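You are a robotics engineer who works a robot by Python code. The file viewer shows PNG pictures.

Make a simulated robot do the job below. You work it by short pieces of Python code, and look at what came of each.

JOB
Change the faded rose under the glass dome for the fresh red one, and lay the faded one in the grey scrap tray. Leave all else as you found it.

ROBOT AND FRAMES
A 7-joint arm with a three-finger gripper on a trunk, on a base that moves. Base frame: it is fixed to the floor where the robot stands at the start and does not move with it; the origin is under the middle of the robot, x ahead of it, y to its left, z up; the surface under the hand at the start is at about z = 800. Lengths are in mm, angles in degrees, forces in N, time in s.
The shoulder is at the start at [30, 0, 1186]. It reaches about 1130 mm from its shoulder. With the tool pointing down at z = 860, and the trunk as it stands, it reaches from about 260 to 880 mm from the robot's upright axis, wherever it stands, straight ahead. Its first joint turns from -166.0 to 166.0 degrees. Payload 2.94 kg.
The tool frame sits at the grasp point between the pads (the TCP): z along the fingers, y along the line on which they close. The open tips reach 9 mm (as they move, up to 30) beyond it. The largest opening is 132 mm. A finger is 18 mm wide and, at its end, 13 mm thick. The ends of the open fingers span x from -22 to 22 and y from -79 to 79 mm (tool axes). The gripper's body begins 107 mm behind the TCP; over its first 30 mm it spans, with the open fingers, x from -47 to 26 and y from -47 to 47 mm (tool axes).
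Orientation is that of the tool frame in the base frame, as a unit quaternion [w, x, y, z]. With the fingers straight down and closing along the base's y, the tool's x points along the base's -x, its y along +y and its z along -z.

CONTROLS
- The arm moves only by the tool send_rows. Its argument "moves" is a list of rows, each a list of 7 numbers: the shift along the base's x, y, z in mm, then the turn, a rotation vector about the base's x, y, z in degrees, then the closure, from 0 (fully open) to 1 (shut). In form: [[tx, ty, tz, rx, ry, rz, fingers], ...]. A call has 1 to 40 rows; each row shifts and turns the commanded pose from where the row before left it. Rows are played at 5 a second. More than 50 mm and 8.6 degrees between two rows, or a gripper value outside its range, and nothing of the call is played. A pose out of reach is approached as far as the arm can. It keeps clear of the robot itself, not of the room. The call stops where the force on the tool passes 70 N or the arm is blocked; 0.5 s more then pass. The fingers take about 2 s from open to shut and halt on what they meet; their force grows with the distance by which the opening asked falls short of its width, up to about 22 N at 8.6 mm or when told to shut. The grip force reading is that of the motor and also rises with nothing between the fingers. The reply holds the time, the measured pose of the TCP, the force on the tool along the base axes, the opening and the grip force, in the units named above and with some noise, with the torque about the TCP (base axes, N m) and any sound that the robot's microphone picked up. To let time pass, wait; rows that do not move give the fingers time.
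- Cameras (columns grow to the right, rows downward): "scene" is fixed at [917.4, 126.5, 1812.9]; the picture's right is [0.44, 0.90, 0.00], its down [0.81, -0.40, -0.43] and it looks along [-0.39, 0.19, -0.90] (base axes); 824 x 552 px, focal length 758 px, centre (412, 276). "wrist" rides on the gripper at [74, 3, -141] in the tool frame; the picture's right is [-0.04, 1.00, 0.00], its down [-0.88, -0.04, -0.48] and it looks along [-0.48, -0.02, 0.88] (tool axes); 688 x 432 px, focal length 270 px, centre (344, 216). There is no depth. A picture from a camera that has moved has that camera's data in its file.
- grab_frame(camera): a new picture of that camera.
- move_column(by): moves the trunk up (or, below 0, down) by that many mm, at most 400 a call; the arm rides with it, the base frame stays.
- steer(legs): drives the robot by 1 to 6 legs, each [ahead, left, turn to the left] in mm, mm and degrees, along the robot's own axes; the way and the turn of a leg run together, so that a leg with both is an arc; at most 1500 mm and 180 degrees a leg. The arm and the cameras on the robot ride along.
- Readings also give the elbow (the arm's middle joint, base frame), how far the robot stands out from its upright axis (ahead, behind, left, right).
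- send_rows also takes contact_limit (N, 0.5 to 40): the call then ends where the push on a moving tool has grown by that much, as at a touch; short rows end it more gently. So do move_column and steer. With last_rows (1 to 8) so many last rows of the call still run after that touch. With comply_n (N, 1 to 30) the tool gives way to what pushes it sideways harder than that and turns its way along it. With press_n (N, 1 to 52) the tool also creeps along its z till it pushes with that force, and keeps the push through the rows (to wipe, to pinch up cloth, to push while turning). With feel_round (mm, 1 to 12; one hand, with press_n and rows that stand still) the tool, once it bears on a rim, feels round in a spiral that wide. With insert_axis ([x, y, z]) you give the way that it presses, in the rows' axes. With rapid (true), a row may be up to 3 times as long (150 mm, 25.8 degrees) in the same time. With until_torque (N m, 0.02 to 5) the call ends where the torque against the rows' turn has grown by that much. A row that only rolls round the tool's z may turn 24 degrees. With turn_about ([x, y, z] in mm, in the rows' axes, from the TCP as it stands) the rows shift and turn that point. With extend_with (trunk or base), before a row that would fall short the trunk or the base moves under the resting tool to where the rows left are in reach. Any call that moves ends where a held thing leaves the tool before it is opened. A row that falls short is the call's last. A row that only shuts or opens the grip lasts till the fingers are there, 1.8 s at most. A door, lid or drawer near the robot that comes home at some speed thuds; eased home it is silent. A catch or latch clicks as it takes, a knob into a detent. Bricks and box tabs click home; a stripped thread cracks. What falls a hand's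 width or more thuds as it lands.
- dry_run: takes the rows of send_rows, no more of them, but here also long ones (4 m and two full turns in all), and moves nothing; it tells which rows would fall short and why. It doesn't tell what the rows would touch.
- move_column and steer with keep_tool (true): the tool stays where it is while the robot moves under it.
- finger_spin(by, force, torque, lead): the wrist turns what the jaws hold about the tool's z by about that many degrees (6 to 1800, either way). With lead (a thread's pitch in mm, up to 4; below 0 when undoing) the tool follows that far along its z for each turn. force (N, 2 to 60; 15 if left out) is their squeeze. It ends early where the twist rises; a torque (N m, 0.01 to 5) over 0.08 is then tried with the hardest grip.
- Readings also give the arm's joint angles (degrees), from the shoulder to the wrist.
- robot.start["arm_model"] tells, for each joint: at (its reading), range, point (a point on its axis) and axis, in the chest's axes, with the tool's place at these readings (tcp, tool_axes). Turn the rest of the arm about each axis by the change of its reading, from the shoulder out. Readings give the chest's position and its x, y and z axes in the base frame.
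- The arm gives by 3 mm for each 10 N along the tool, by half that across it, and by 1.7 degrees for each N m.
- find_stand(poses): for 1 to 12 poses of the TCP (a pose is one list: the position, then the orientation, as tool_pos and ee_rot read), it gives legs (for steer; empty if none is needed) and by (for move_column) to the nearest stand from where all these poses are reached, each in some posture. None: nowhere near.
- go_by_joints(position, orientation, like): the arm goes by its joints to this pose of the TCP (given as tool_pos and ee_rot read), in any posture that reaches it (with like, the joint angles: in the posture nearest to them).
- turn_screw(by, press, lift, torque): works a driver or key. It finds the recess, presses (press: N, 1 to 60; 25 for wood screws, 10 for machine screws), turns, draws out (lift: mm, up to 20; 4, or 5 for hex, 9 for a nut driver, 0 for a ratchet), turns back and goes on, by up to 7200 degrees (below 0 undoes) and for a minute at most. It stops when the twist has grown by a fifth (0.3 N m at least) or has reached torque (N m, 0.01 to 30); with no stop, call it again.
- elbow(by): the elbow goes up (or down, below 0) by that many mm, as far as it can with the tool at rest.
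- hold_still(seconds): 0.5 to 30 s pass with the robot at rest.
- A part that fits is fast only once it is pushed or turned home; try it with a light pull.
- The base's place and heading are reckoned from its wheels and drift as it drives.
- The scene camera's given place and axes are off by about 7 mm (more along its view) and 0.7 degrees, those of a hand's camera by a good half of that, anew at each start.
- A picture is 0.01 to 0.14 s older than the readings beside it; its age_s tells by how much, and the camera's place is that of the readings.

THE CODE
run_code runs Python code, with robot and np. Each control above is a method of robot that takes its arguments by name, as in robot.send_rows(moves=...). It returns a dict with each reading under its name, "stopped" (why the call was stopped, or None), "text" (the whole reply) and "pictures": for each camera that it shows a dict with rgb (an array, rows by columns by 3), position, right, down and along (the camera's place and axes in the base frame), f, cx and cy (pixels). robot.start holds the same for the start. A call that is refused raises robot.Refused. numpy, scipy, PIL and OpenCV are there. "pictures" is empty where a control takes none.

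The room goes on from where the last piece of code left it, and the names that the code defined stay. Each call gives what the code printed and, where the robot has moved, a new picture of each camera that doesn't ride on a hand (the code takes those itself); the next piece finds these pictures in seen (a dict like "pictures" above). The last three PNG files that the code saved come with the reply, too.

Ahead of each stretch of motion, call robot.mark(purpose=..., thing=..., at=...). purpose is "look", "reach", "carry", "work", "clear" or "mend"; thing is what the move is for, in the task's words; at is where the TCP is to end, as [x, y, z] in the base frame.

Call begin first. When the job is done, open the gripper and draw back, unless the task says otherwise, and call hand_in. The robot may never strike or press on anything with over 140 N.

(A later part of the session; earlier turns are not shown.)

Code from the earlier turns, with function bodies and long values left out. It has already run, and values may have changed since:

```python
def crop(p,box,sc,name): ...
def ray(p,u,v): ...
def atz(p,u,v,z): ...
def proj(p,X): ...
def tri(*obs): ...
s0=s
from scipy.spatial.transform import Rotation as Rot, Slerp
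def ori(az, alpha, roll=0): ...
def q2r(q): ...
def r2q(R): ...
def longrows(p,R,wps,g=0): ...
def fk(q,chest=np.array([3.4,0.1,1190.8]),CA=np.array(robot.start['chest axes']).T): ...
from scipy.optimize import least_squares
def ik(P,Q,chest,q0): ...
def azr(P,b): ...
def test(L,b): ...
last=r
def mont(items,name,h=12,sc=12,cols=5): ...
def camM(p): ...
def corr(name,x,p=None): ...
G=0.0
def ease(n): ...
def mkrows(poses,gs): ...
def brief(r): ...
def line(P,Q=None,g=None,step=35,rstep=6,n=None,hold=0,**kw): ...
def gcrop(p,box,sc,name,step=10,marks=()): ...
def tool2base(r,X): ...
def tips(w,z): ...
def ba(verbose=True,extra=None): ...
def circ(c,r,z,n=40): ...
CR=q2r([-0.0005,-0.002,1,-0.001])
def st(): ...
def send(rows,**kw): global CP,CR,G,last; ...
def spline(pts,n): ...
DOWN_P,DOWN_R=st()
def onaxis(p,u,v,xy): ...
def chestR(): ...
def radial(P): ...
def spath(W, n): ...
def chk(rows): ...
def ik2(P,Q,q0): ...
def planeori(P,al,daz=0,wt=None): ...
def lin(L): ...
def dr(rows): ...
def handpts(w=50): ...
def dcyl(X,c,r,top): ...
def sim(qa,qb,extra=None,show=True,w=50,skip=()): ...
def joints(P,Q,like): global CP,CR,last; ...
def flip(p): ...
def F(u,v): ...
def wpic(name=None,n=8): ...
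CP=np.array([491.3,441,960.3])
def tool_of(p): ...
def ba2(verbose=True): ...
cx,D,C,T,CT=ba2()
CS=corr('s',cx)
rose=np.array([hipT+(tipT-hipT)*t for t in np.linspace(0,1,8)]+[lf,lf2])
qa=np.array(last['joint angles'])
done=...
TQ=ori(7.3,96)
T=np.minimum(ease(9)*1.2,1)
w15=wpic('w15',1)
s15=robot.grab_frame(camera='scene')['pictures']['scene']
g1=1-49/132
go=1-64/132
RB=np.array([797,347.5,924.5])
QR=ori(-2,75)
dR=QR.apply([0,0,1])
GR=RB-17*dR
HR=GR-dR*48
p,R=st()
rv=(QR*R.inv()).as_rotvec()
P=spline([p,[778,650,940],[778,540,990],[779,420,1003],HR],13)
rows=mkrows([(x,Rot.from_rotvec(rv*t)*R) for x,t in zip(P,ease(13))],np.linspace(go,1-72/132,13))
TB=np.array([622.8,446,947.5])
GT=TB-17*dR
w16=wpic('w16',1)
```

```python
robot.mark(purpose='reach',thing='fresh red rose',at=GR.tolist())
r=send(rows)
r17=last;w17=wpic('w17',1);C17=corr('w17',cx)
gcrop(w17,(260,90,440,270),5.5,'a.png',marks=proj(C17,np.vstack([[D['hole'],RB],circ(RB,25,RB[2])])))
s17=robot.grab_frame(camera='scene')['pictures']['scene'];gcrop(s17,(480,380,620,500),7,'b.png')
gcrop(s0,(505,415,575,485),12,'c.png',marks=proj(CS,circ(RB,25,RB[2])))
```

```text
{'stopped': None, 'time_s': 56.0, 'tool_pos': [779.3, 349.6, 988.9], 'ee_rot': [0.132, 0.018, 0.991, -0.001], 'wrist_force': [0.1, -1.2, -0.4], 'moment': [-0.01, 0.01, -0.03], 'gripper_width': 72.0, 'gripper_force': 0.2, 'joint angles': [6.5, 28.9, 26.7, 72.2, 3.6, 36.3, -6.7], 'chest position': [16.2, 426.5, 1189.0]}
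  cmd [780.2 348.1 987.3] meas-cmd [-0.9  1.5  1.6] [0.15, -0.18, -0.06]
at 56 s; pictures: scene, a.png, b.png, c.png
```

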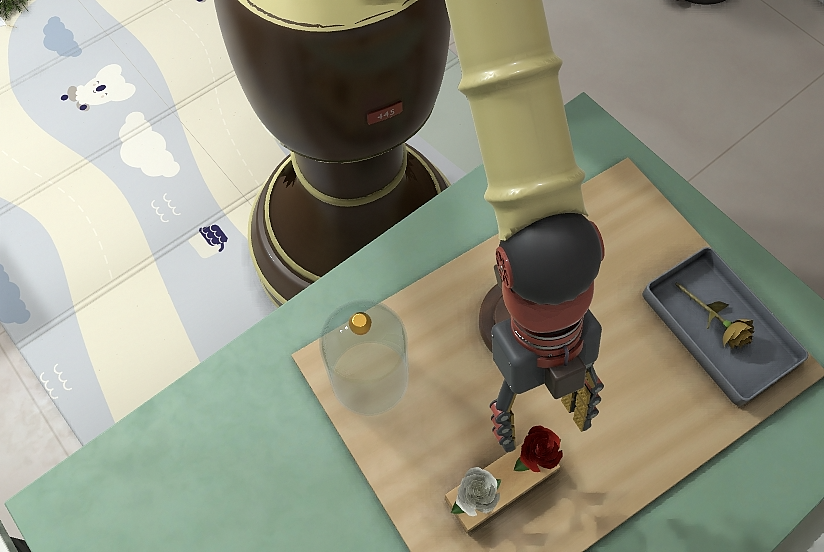

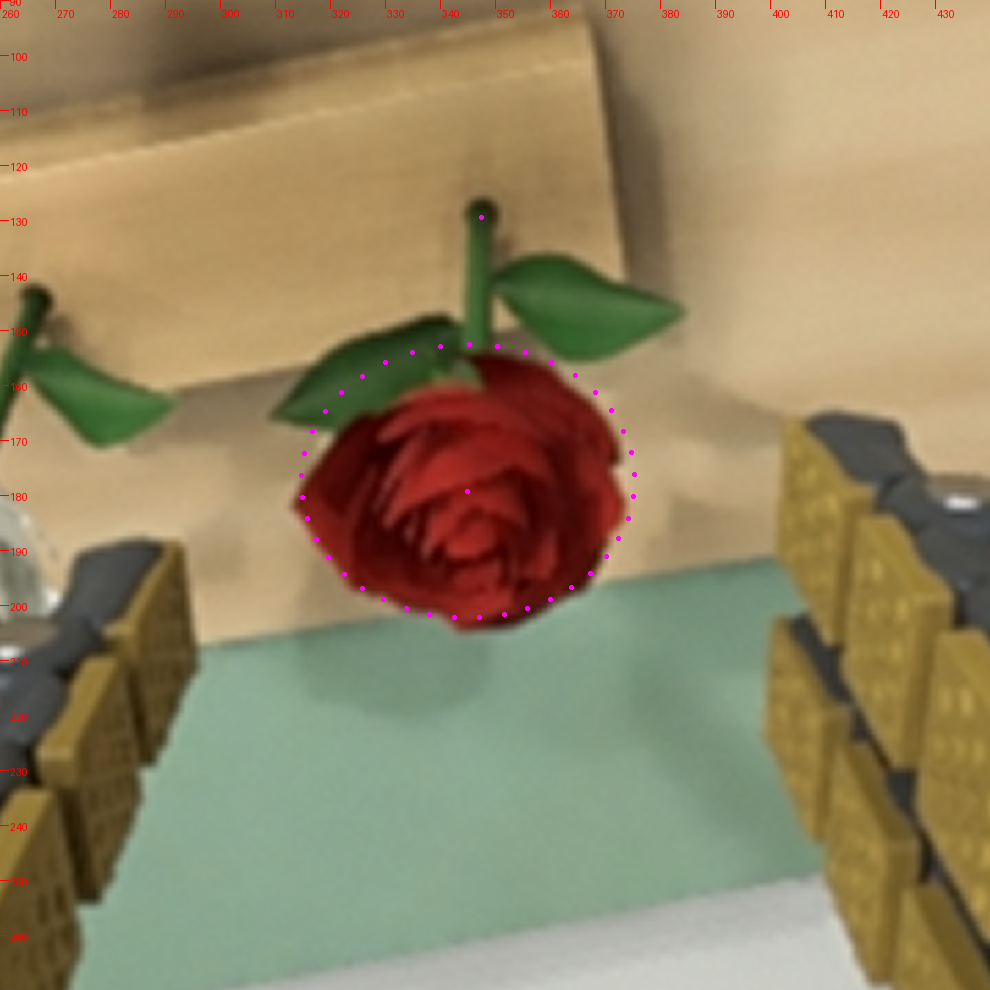

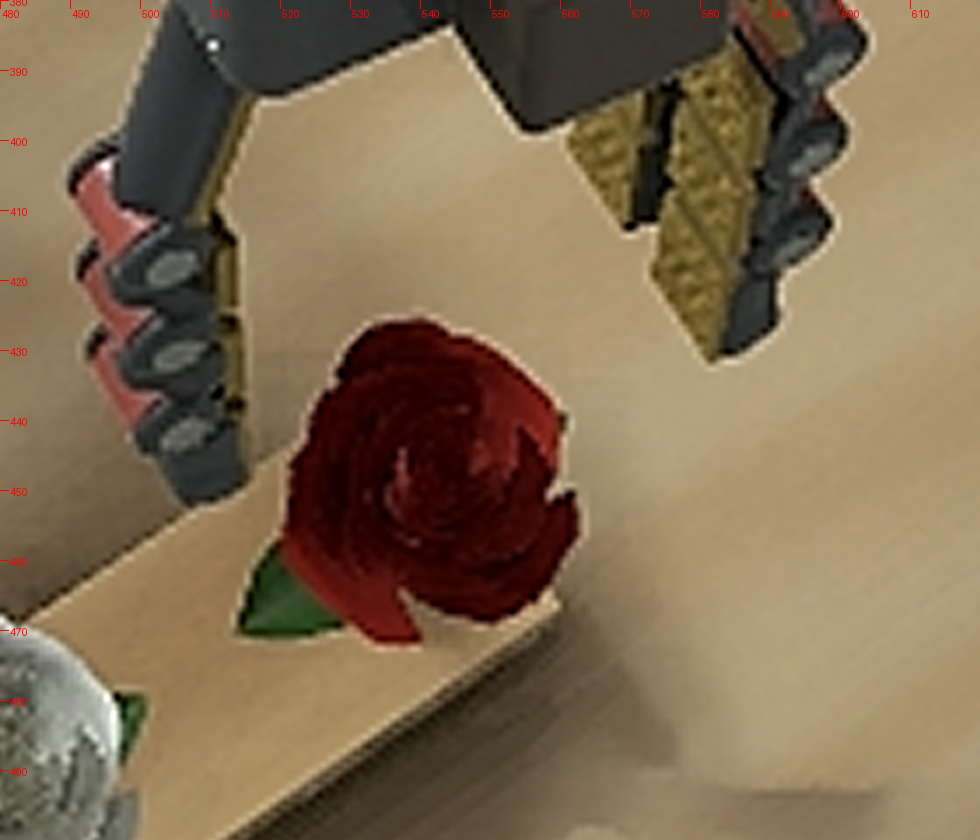

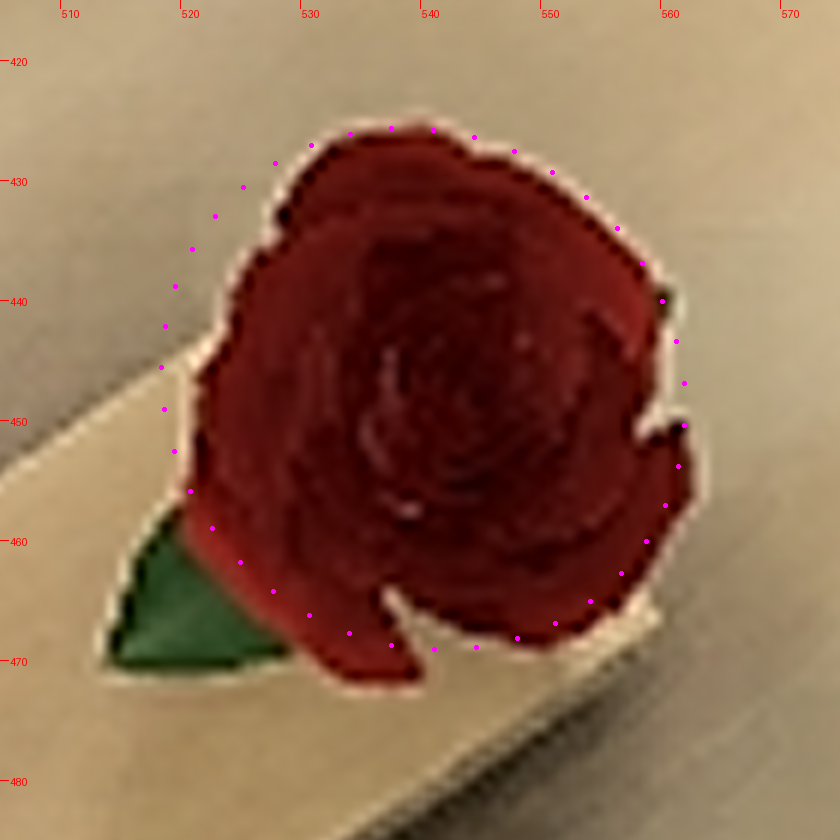

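```python
RB=np.array([798,346.3,924.5]);GR=RB-17*dR
robot.mark(purpose='reach',thing='fresh red rose',at=GR.tolist())
r=line(GR,QR,g=1-60/132,n=5)
g=1-46.8/132
r=send([[0,0,0,0,0,0,1-53/132],[0,0,0,0,0,0,g],[0,0,0,0,0,0,g]])
r18=last;w18=wpic('w18',1)
gcrop(w18,(260,90,440,270),5.5,'a.png')
s18=robot.grab_frame(camera='scene')['pictures']['scene'];gcrop(s18,(480,380,620,500),7,'b.png')
```

```text
{'stopped': None, 'time_s': 57.8, 'tool_pos': [792.5, 347.4, 941.9], 'ee_rot': [0.132, 0.019, 0.991, -0.001], 'wrist_force': [0.5, -1.0, 0.4], 'moment': [0.01, -0.01, -0.03], 'gripper_width': 64.3, 'gripper_force': 0.1, 'joint angles': [6.5, 33.7, 27.4, 69.4, 3.8, 33.6, -6.8], 'chest position': [16.5, 426.5, 1189.0]}
  cmd [793.6 346.5 940.9] meas-cmd [-1.1  0.9  1. ] [0.17, -0.18, -0.17]
{'stopped': None, 'time_s': 59.2, 'tool_pos': [792.9, 347.6, 942.4], 'ee_rot': [0.13, 0.018, 0.991, 0.0], 'wrist_force': [0.5, 0.2, -0.3], 'moment': [-0.03, -0.01, -0.02], 'gripper_width': 50.2, 'gripper_force': 6.4, 'joint angles': [6.5, 34.0, 27.2, 69.0, 4.2, 34.2, -7.5], 'chest position': [16.5, 426.4, 1189.0]}
  > mean force: [-0.3, -0.08, -0.18]
  cmd [793.6 346.5 940.9] meas-cmd [-0.7  1.1  1.5] [0.27, 0.05, -0.04]
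at 59 s; pictures: scene, a.png, b.png
```

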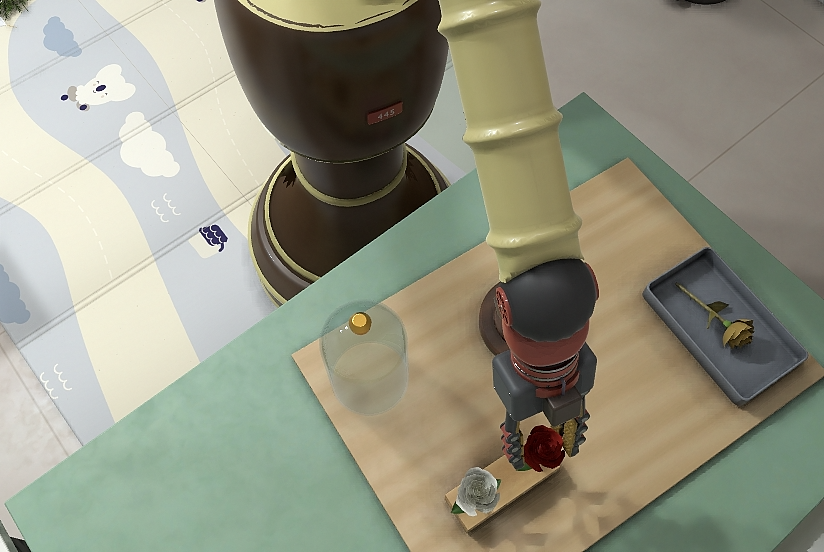

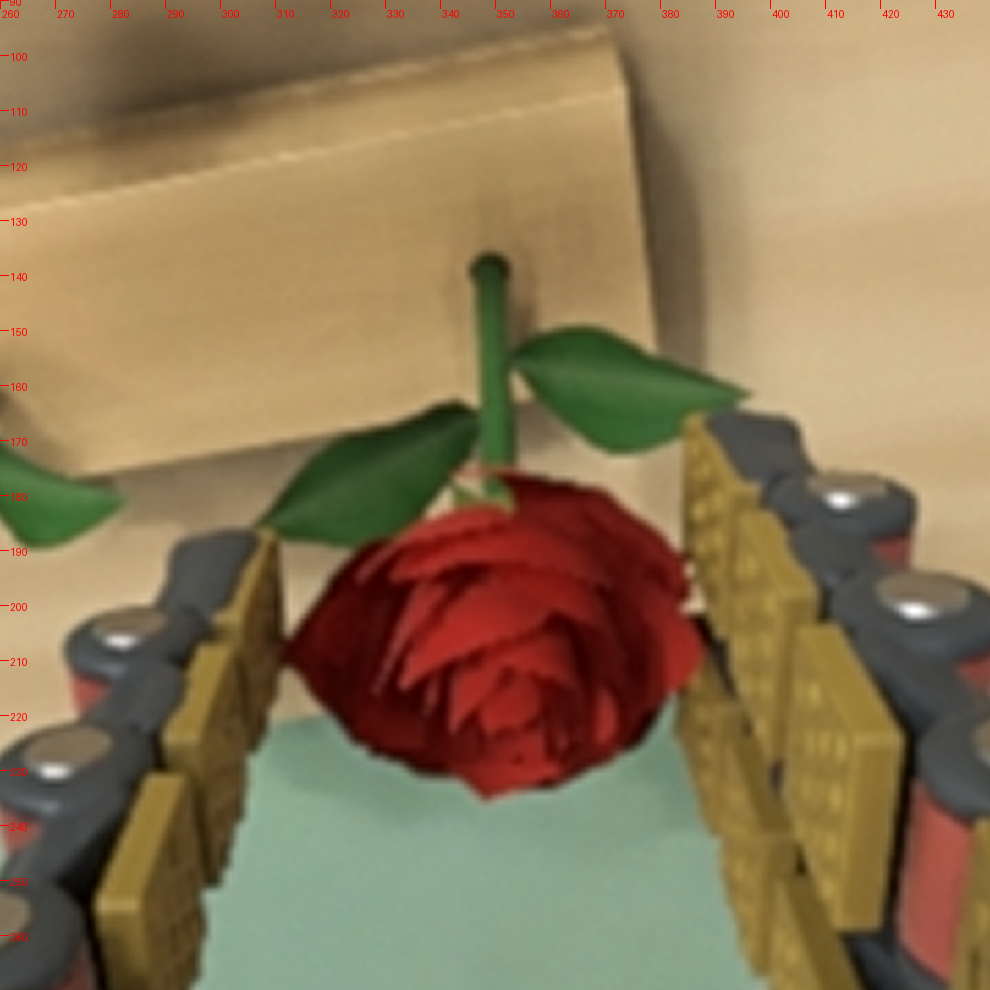

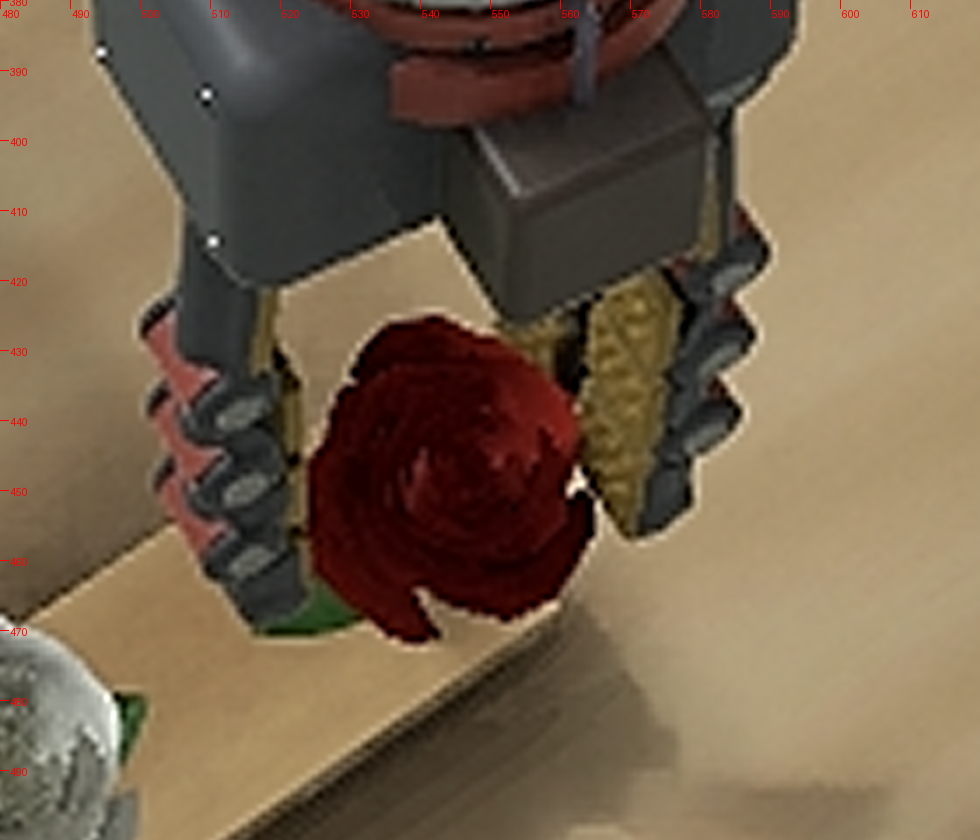

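```python
robot.mark(purpose='carry',thing='fresh red rose',at=[618.5,446,1001])
r=send([[0,0,d,0,0,0,G] for d in (3,5,7,9,10,10,8)])
r19=last;w19=wpic('w19',1)
gcrop(w19,(260,70,440,250),5.5,'a.png')
s19=robot.grab_frame(camera='scene')['pictures']['scene'];gcrop(s19,(480,380,620,500),7,'b.png')
```

```text
{'stopped': None, 'time_s': 61.0, 'tool_pos': [792.7, 348.6, 995.2], 'ee_rot': [0.13, 0.018, 0.991, 0.0], 'wrist_force': [-0.2, -1.0, 1.0], 'moment': [-0.02, -0.03, 0.0], 'gripper_width': 50.2, 'gripper_force': 5.6, 'joint angles': [6.6, 30.7, 25.4, 69.7, 3.8, 38.5, -7.1], 'chest position': [16.1, 426.5, 1189.1]}
  cmd [793.6 346.5 992.9] meas-cmd [-0.9  2.1  2.3] [0.27, 0.05, -0.04]
at 61 s; pictures: scene, a.png, b.png
```

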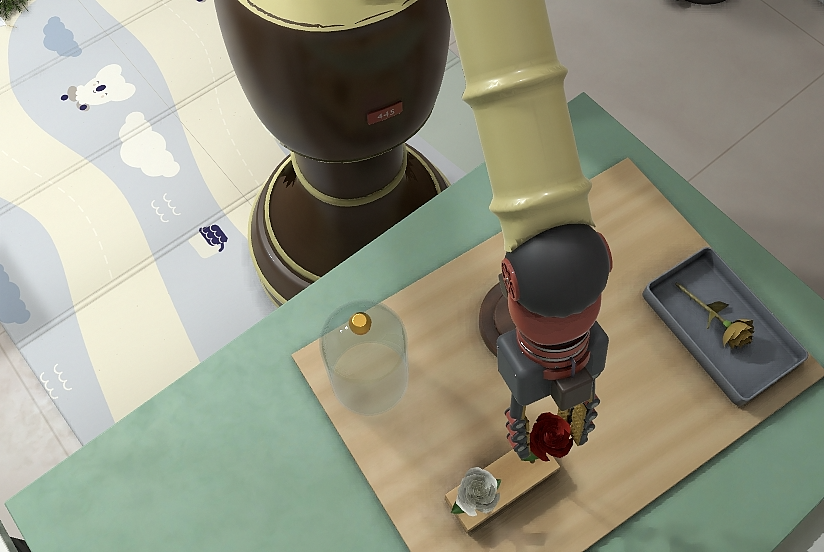

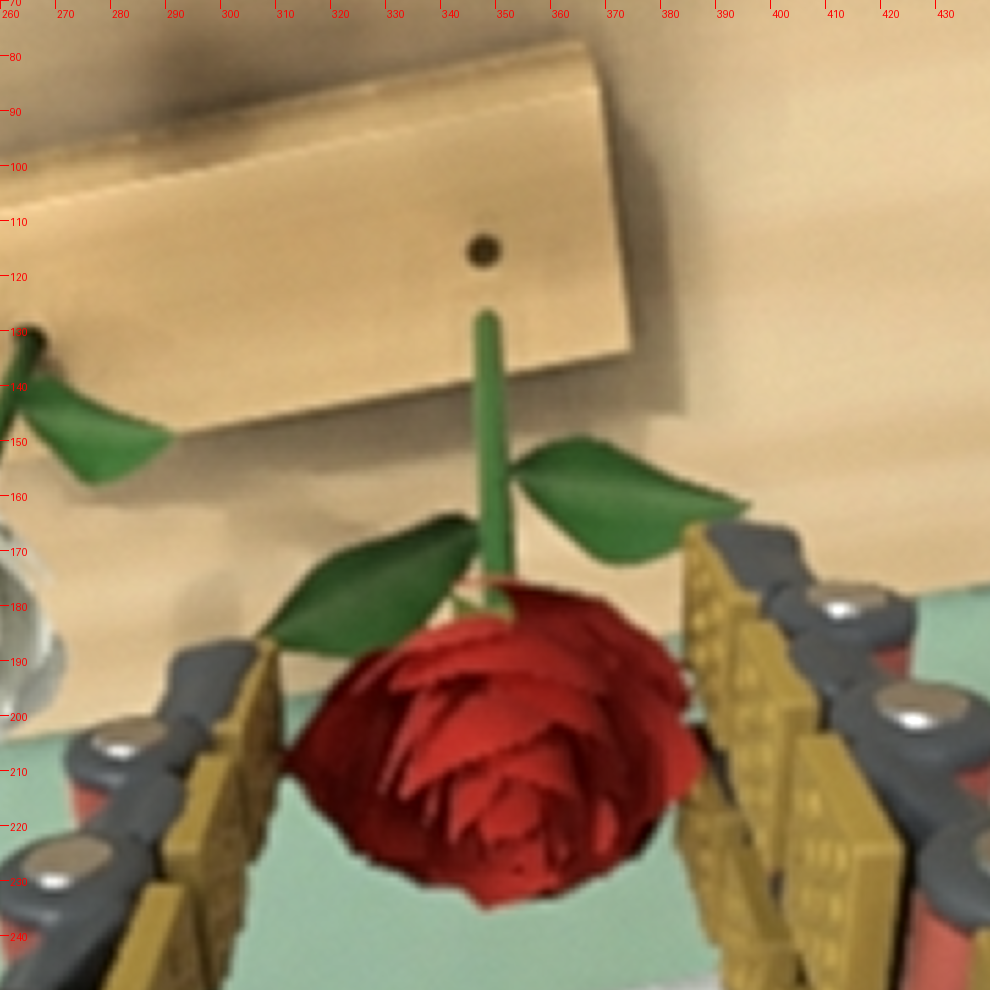

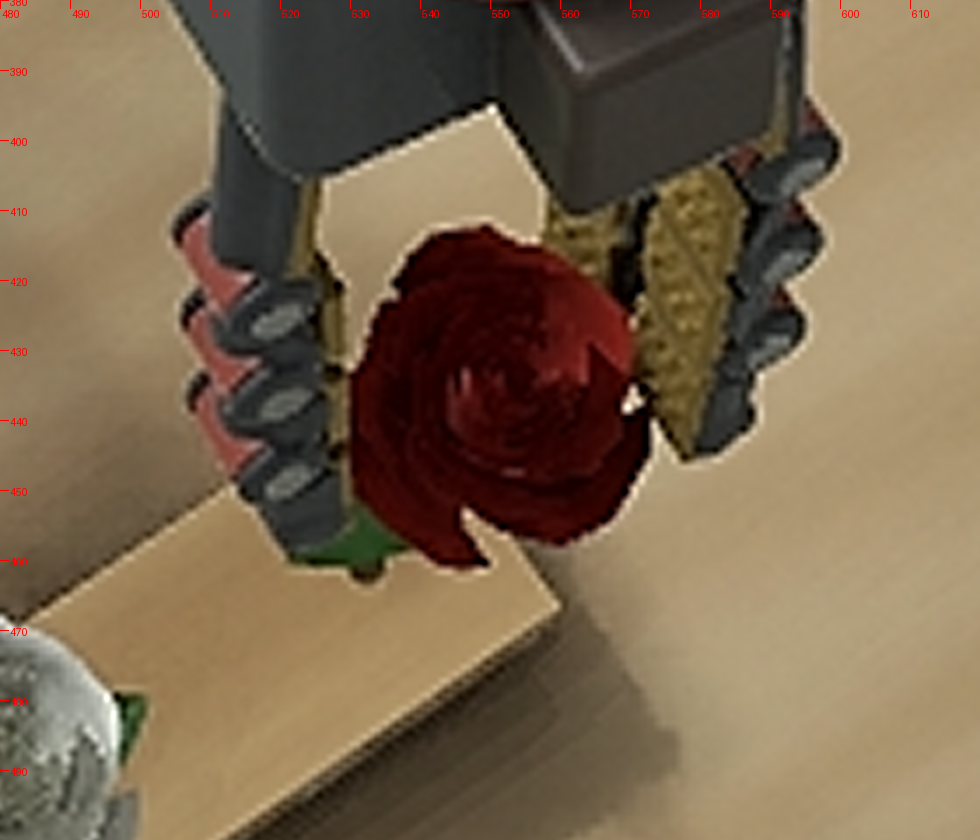

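```python
HT=np.array([620.5,441.3,998.])
P=spline([CP,[760,365,1010],[660,420,1014],[626,438.3,1007],HT],10)
rows=mkrows([(x,CR) for x in P],[G]*10);chk(rows)
robot.mark(purpose='carry',thing='fresh red rose',at=[620.5,441.3,963])
r=send(rows)
r20=last;w20=wpic('w20',1)
C18=corr('w',cx,w18);C19=corr('w',cx,w19)
hole=tri((C18,348.8,138.8),(C19,347.8,115.5));print(hole)
hT=QR.inv().apply(D['hole']-np.array(r18['tool_pos']));print(hT)
gcrop(w20,(320,95,380,165),14,'a.png',step=5)
gcrop(w19,(320,95,380,165),14,'b.png',step=5)
s20=robot.grab_frame(camera='scene')['pictures']['scene'];gcrop(s20,(490,240,590,340),9,'c.png')
```

```text
rows 10 max step 26.0 0.0 every row is in reach
{'stopped': None, 'time_s': 63.5, 'tool_pos': [621.4, 443.5, 999.8], 'ee_rot': [0.13, 0.018, 0.991, -0.001], 'wrist_force': [-0.8, 0.0, -0.2], 'moment': [-0.02, 0.0, -0.02], 'gripper_width': 50.2, 'gripper_force': 6.2, 'joint angles': [-1.8, 6.4, 35.2, 97.3, 0.2, 25.2, 3.9], 'chest position': [13.1, 427.3, 1190.1]}
  cmd [620.5 441.3 998. ] meas-cmd [0.9 2.2 1.8] [0.16, 0.05, -0.06]
(array([799. , 351.3, 829.1]), [0.2, 0.2])
[ 24.5   3.6 101.5]
at 64 s; pictures: scene, a.png, b.png, c.png
```

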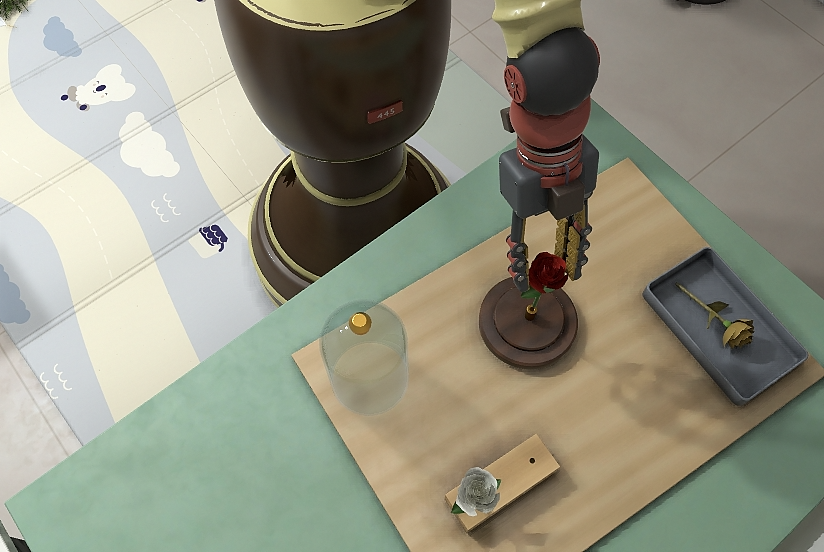

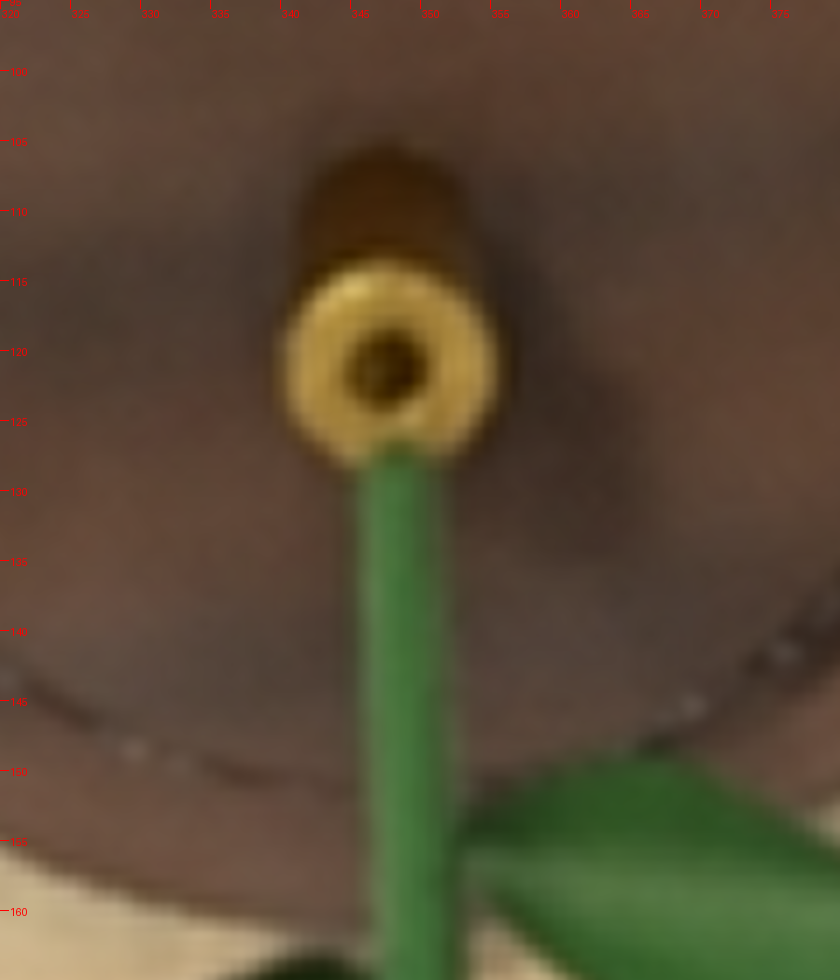

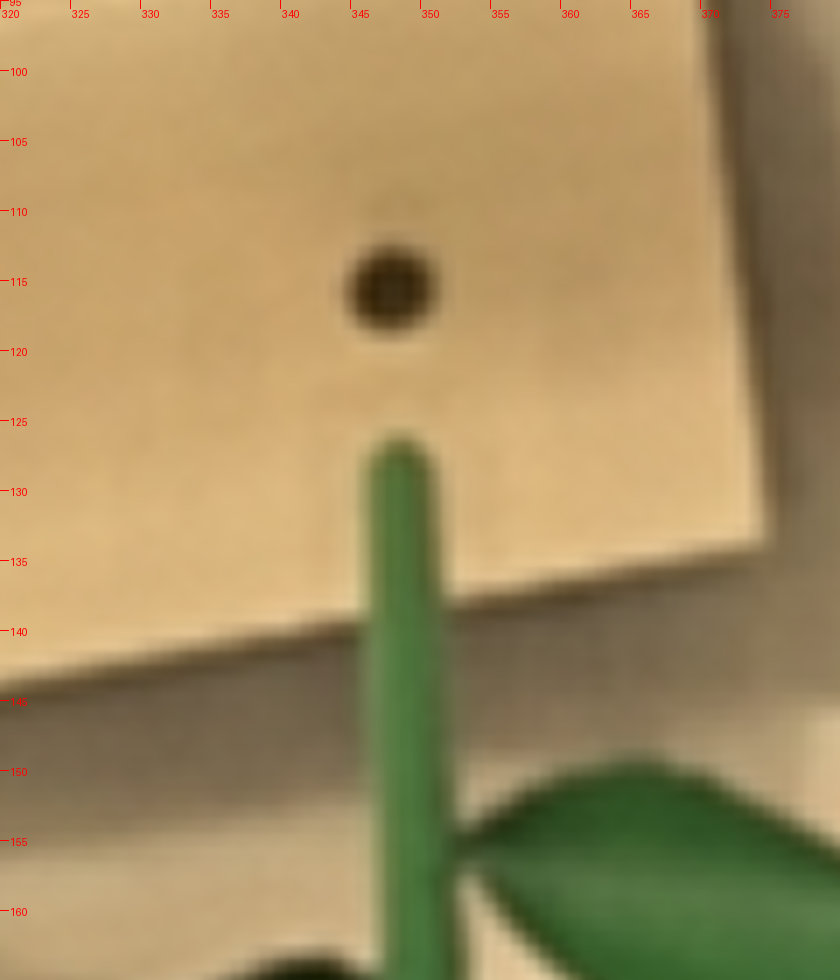

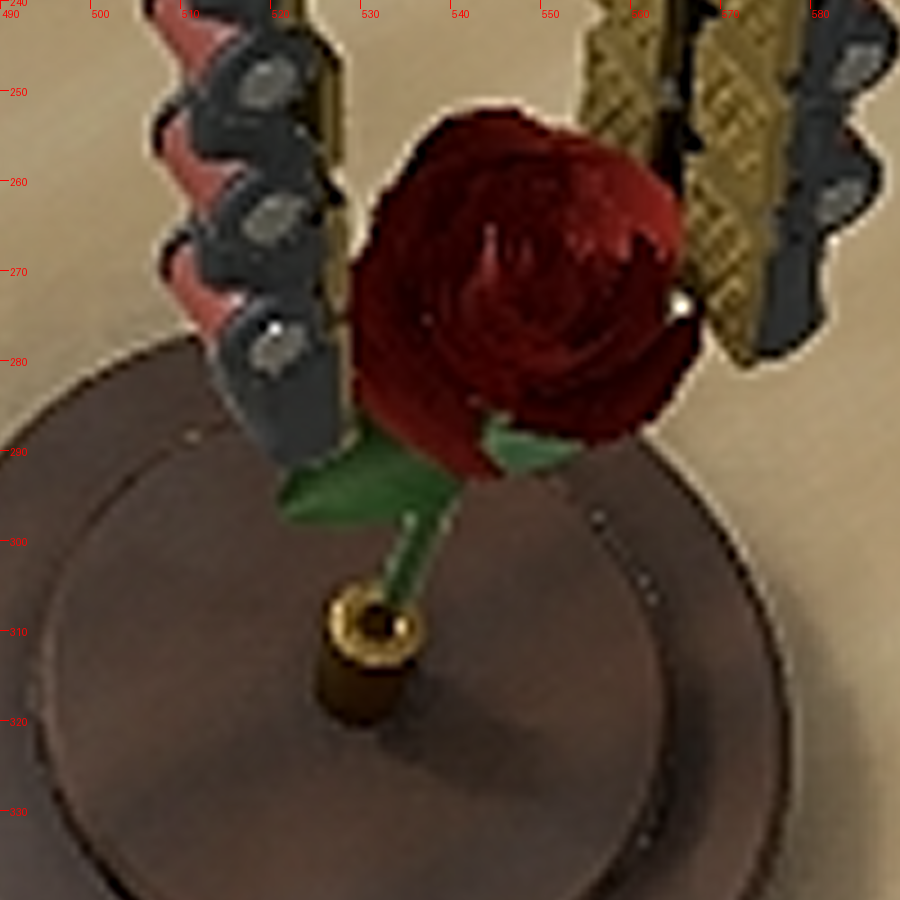

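```python
C20=corr('w',cx,w20)
sm=[robot.grab_frame(camera='scene')['pictures']['scene']['rgb'] for _ in range(6)];s20a=dict(s20,rgb=np.mean(sm,0).round().astype(np.uint8))
def relerr(Cw,uw_t,uw_h,us_t,us_h,H):
    f=lambda d:np.r_[(proj(Cw,H+d)-proj(Cw,H))-(np.array(uw_t)-uw_h),((proj(CS,H+d)-proj(CS,H))-(np.array(us_t)-us_h))*0.6]
    r=least_squares(f,[0,0,10.]);return r.x,r.fun
H=np.array(D['tube'])
print(relerr(C20,(348.5,128.7),(347.75,121.3),(533.8,305.5),(531.8,309.2),H))
gcrop(s20a,(520,290,550,322),28,'a.png',step=2,marks=proj(CS,[H+[0,0,z] for z in(0,12.5,25,40,55)])+(np.array([531.8,309.2])-proj(CS,H)))
gcrop(w20,(330,105,370,185),11,'b.png',step=5,marks=proj(C20,[H+[0,0,z] for z in(0,12.5,25,40,55,70)])+(np.array([347.75,121.3])-proj(C20,H)))
```

```text
(array([ 1. ,  0.4, 14.1]), array([-0., -0.,  0., -0.]))
at 64 s; pictures: a.png, b.png
```

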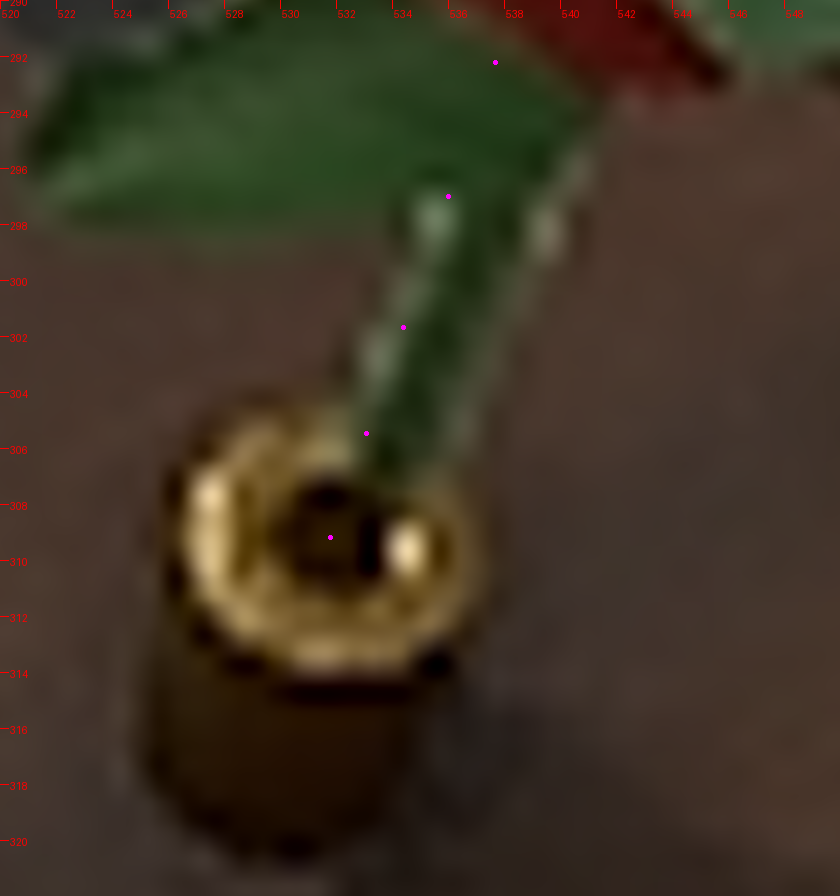

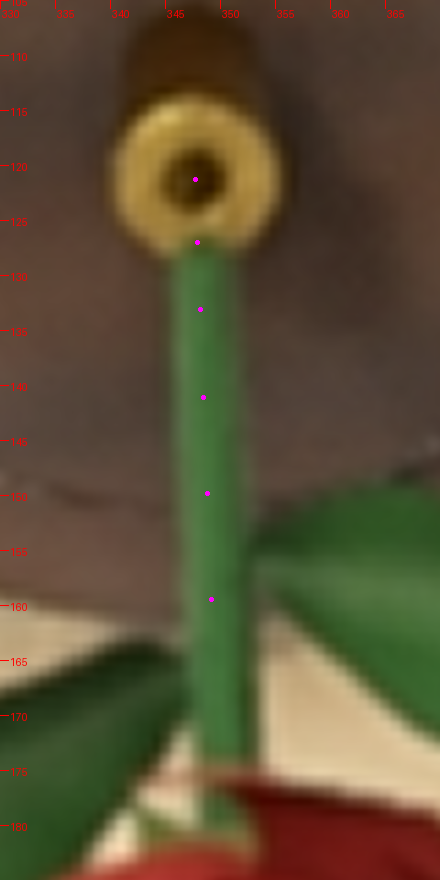

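```python
robot.mark(purpose='carry',thing='fresh red rose',at=[619.3,440.9,962])
rows=[[-0.6,-0.25,-3,0,0,0,G],[-0.4,-0.15,-3,0,0,0,G]]+[[0,0,-2,0,0,0,G]]*5+[[-0.07,0,-3,0,0,0,G]]*5+[[0,0,-1.5,0,0,0,G]]*5
r=send(rows,contact_limit=2)
r21=last;w21=wpic('w21',1)
gcrop(w21,(290,95,410,245),7,'a.png',step=10)
s21=robot.grab_frame(camera='scene')['pictures']['scene'];gcrop(s21,(490,240,590,340),9,'c.png')
```

```text
{'stopped': "stopped in row 17: the force on the tool changed by as much as was asked; the commanded pose now lies on the row's line, as far along as the tool got", 'time_s': 67.3, 'tool_pos': [619.6, 442.9, 965.1], 'ee_rot': [0.132, 0.017, 0.991, -0.005], 'wrist_force': [0.3, -1.0, 0.1], 'moment': [0.0, -0.05, -0.02], 'gripper_width': 50.2, 'gripper_force': 6.1, 'joint angles': [-2.1, 8.7, 37.1, 97.0, -0.7, 21.2, 4.9], 'chest position': [13.0, 427.4, 1190.1]}
  cmd [619.6 442.9 965.1] meas-cmd [0. 0. 0.] [0.0, 0.0, 0.0]
at 67 s; pictures: scene, a.png, c.png
```

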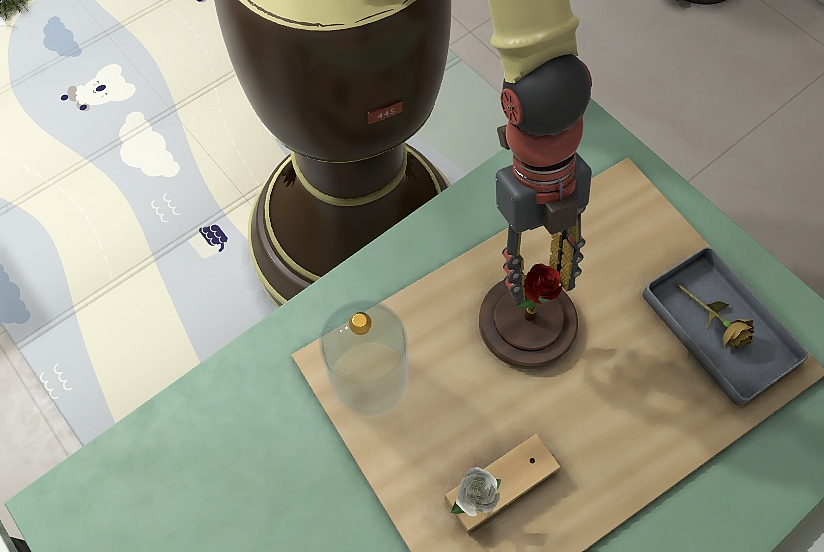

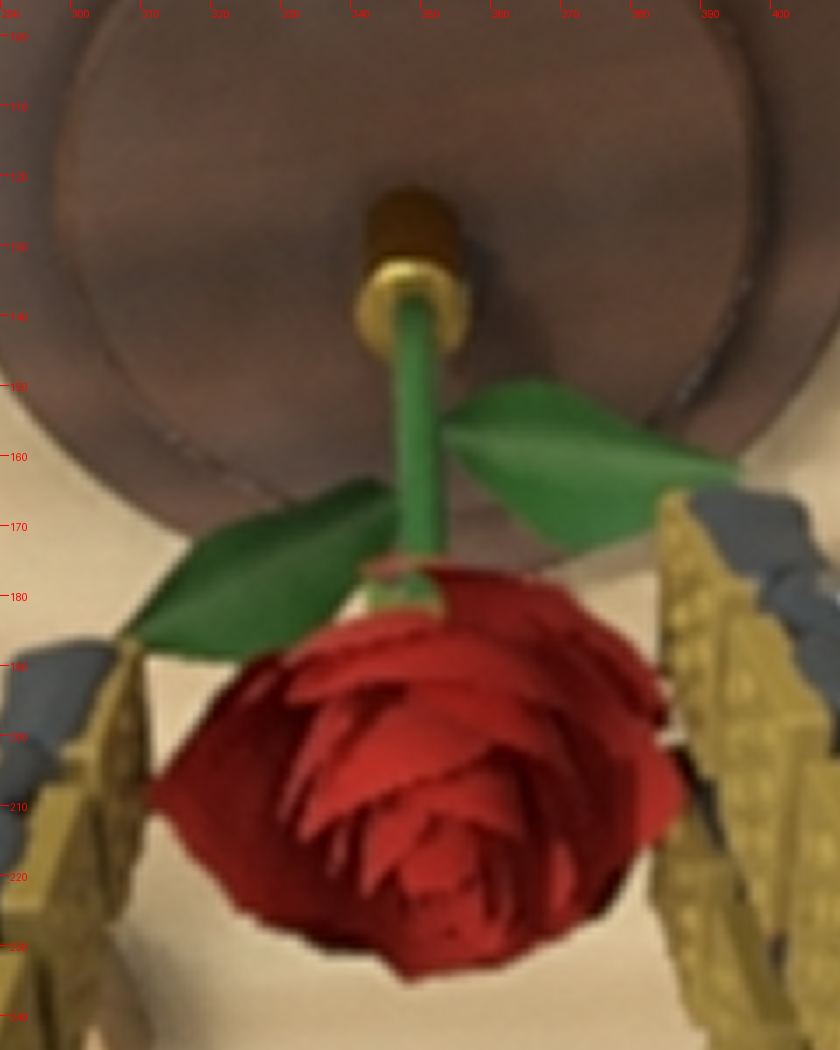

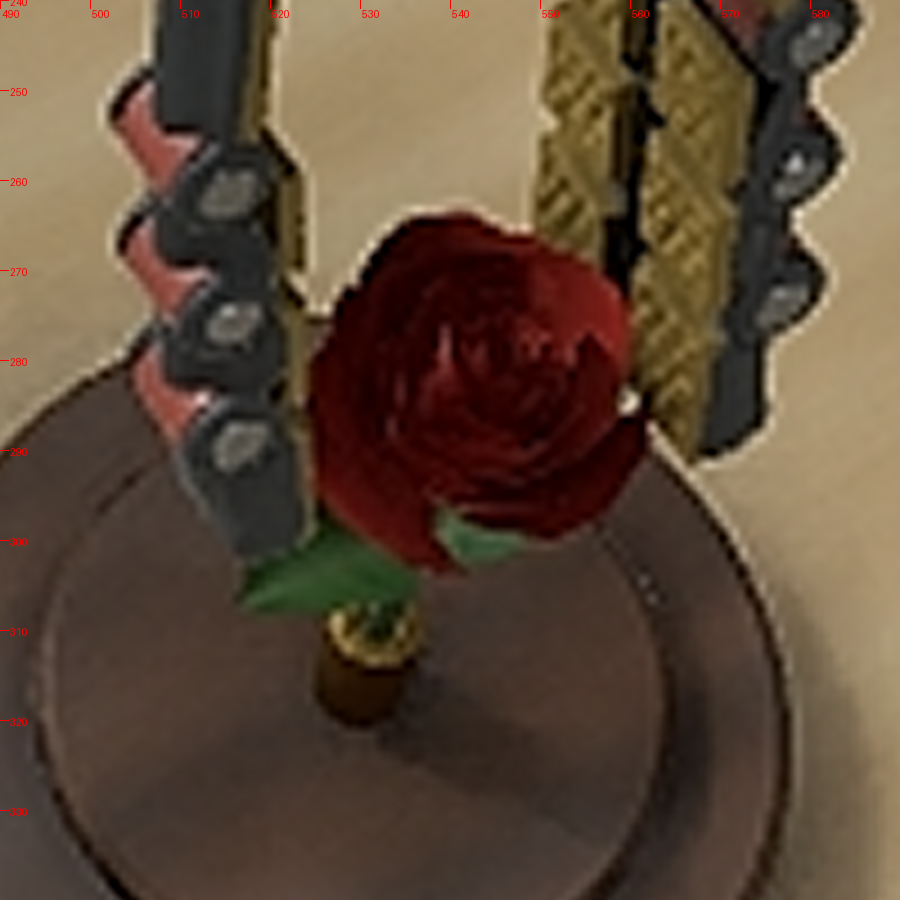

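```python
robot.mark(purpose='clear',thing='fresh red rose',at=(CP-dR*45).tolist())
go=1-66/132
r=send([[0,0,0,0,0,0,go]]+[[*(-dR*d),0,0,0,go] for d in (6,16,23)])
p,R=st();rv=(DOWN_R*R.inv()).as_rotvec();HK=np.array([600.2,215.8,1066])
P=spline([p,[604,405,1048],[601,310,1072],[600.2,235,1074],HK],9)
rows=mkrows([(x,Rot.from_rotvec(rv*t)*R) for x,t in zip(P,ease(9))],np.linspace(go,0.64,9));chk(rows)
robot.mark(purpose='reach',thing='knob of the glass dome',at=[600.2,215.8,1020])
r=send(rows)
r22=last;w22=wpic('w22',1);C22=corr('w',cx,w22)
s22=robot.grab_frame(camera='scene')['pictures']['scene'];gcrop(s22,(470,250,590,380),8,'b.png')
gcrop(w22,(300,150,400,230),10,'a.png',marks=proj(C22,np.vstack([circ([600,216],8,1014.2),circ([600,216],13,1004)])))
crop(w22,(0,0,688,432),2,'c.png')
```

```text
{'stopped': None, 'time_s': 69.8, 'tool_pos': [607.2, 442.1, 1008.1], 'ee_rot': [0.133, 0.019, 0.991, -0.002], 'wrist_force': [1.1, 0.2, 0.2], 'moment': [-0.01, -0.01, -0.01], 'gripper_width': 66.4, 'gripper_force': 0.0, 'joint angles': [-1.8, 3.9, 35.4, 99.6, 0.2, 25.0, 4.0], 'chest position': [12.7, 427.3, 1190.2]}
  cmd [ 608.   443.3 1008.6] meas-cmd [-0.8 -1.2 -0.5] [0.37, -0.12, -0.18]
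rows 9 max step 35.8 2.2 every row is in reach
{'stopped': None, 'time_s': 74.1, 'tool_pos': [599.4, 214.6, 1066.5], 'ee_rot': [-0.001, -0.004, 1.0, 0.001], 'wrist_force': [-0.3, -0.5, -0.1], 'moment': [0.01, 0.01, -0.01], 'gripper_width': 47.0, 'gripper_force': 0.0, 'joint angles': [21.1, 14.7, 26.0, 85.1, 1.6, 54.0, -22.4], 'chest position': [14.2, 425.1, 1188.7]}
  cmd [ 600.2  215.8 1066. ] meas-cmd [-0.8 -1.2  0.5] [0.35, -0.11, -0.0]
at 74 s; pictures: scene, b.png, a.png, c.png
```

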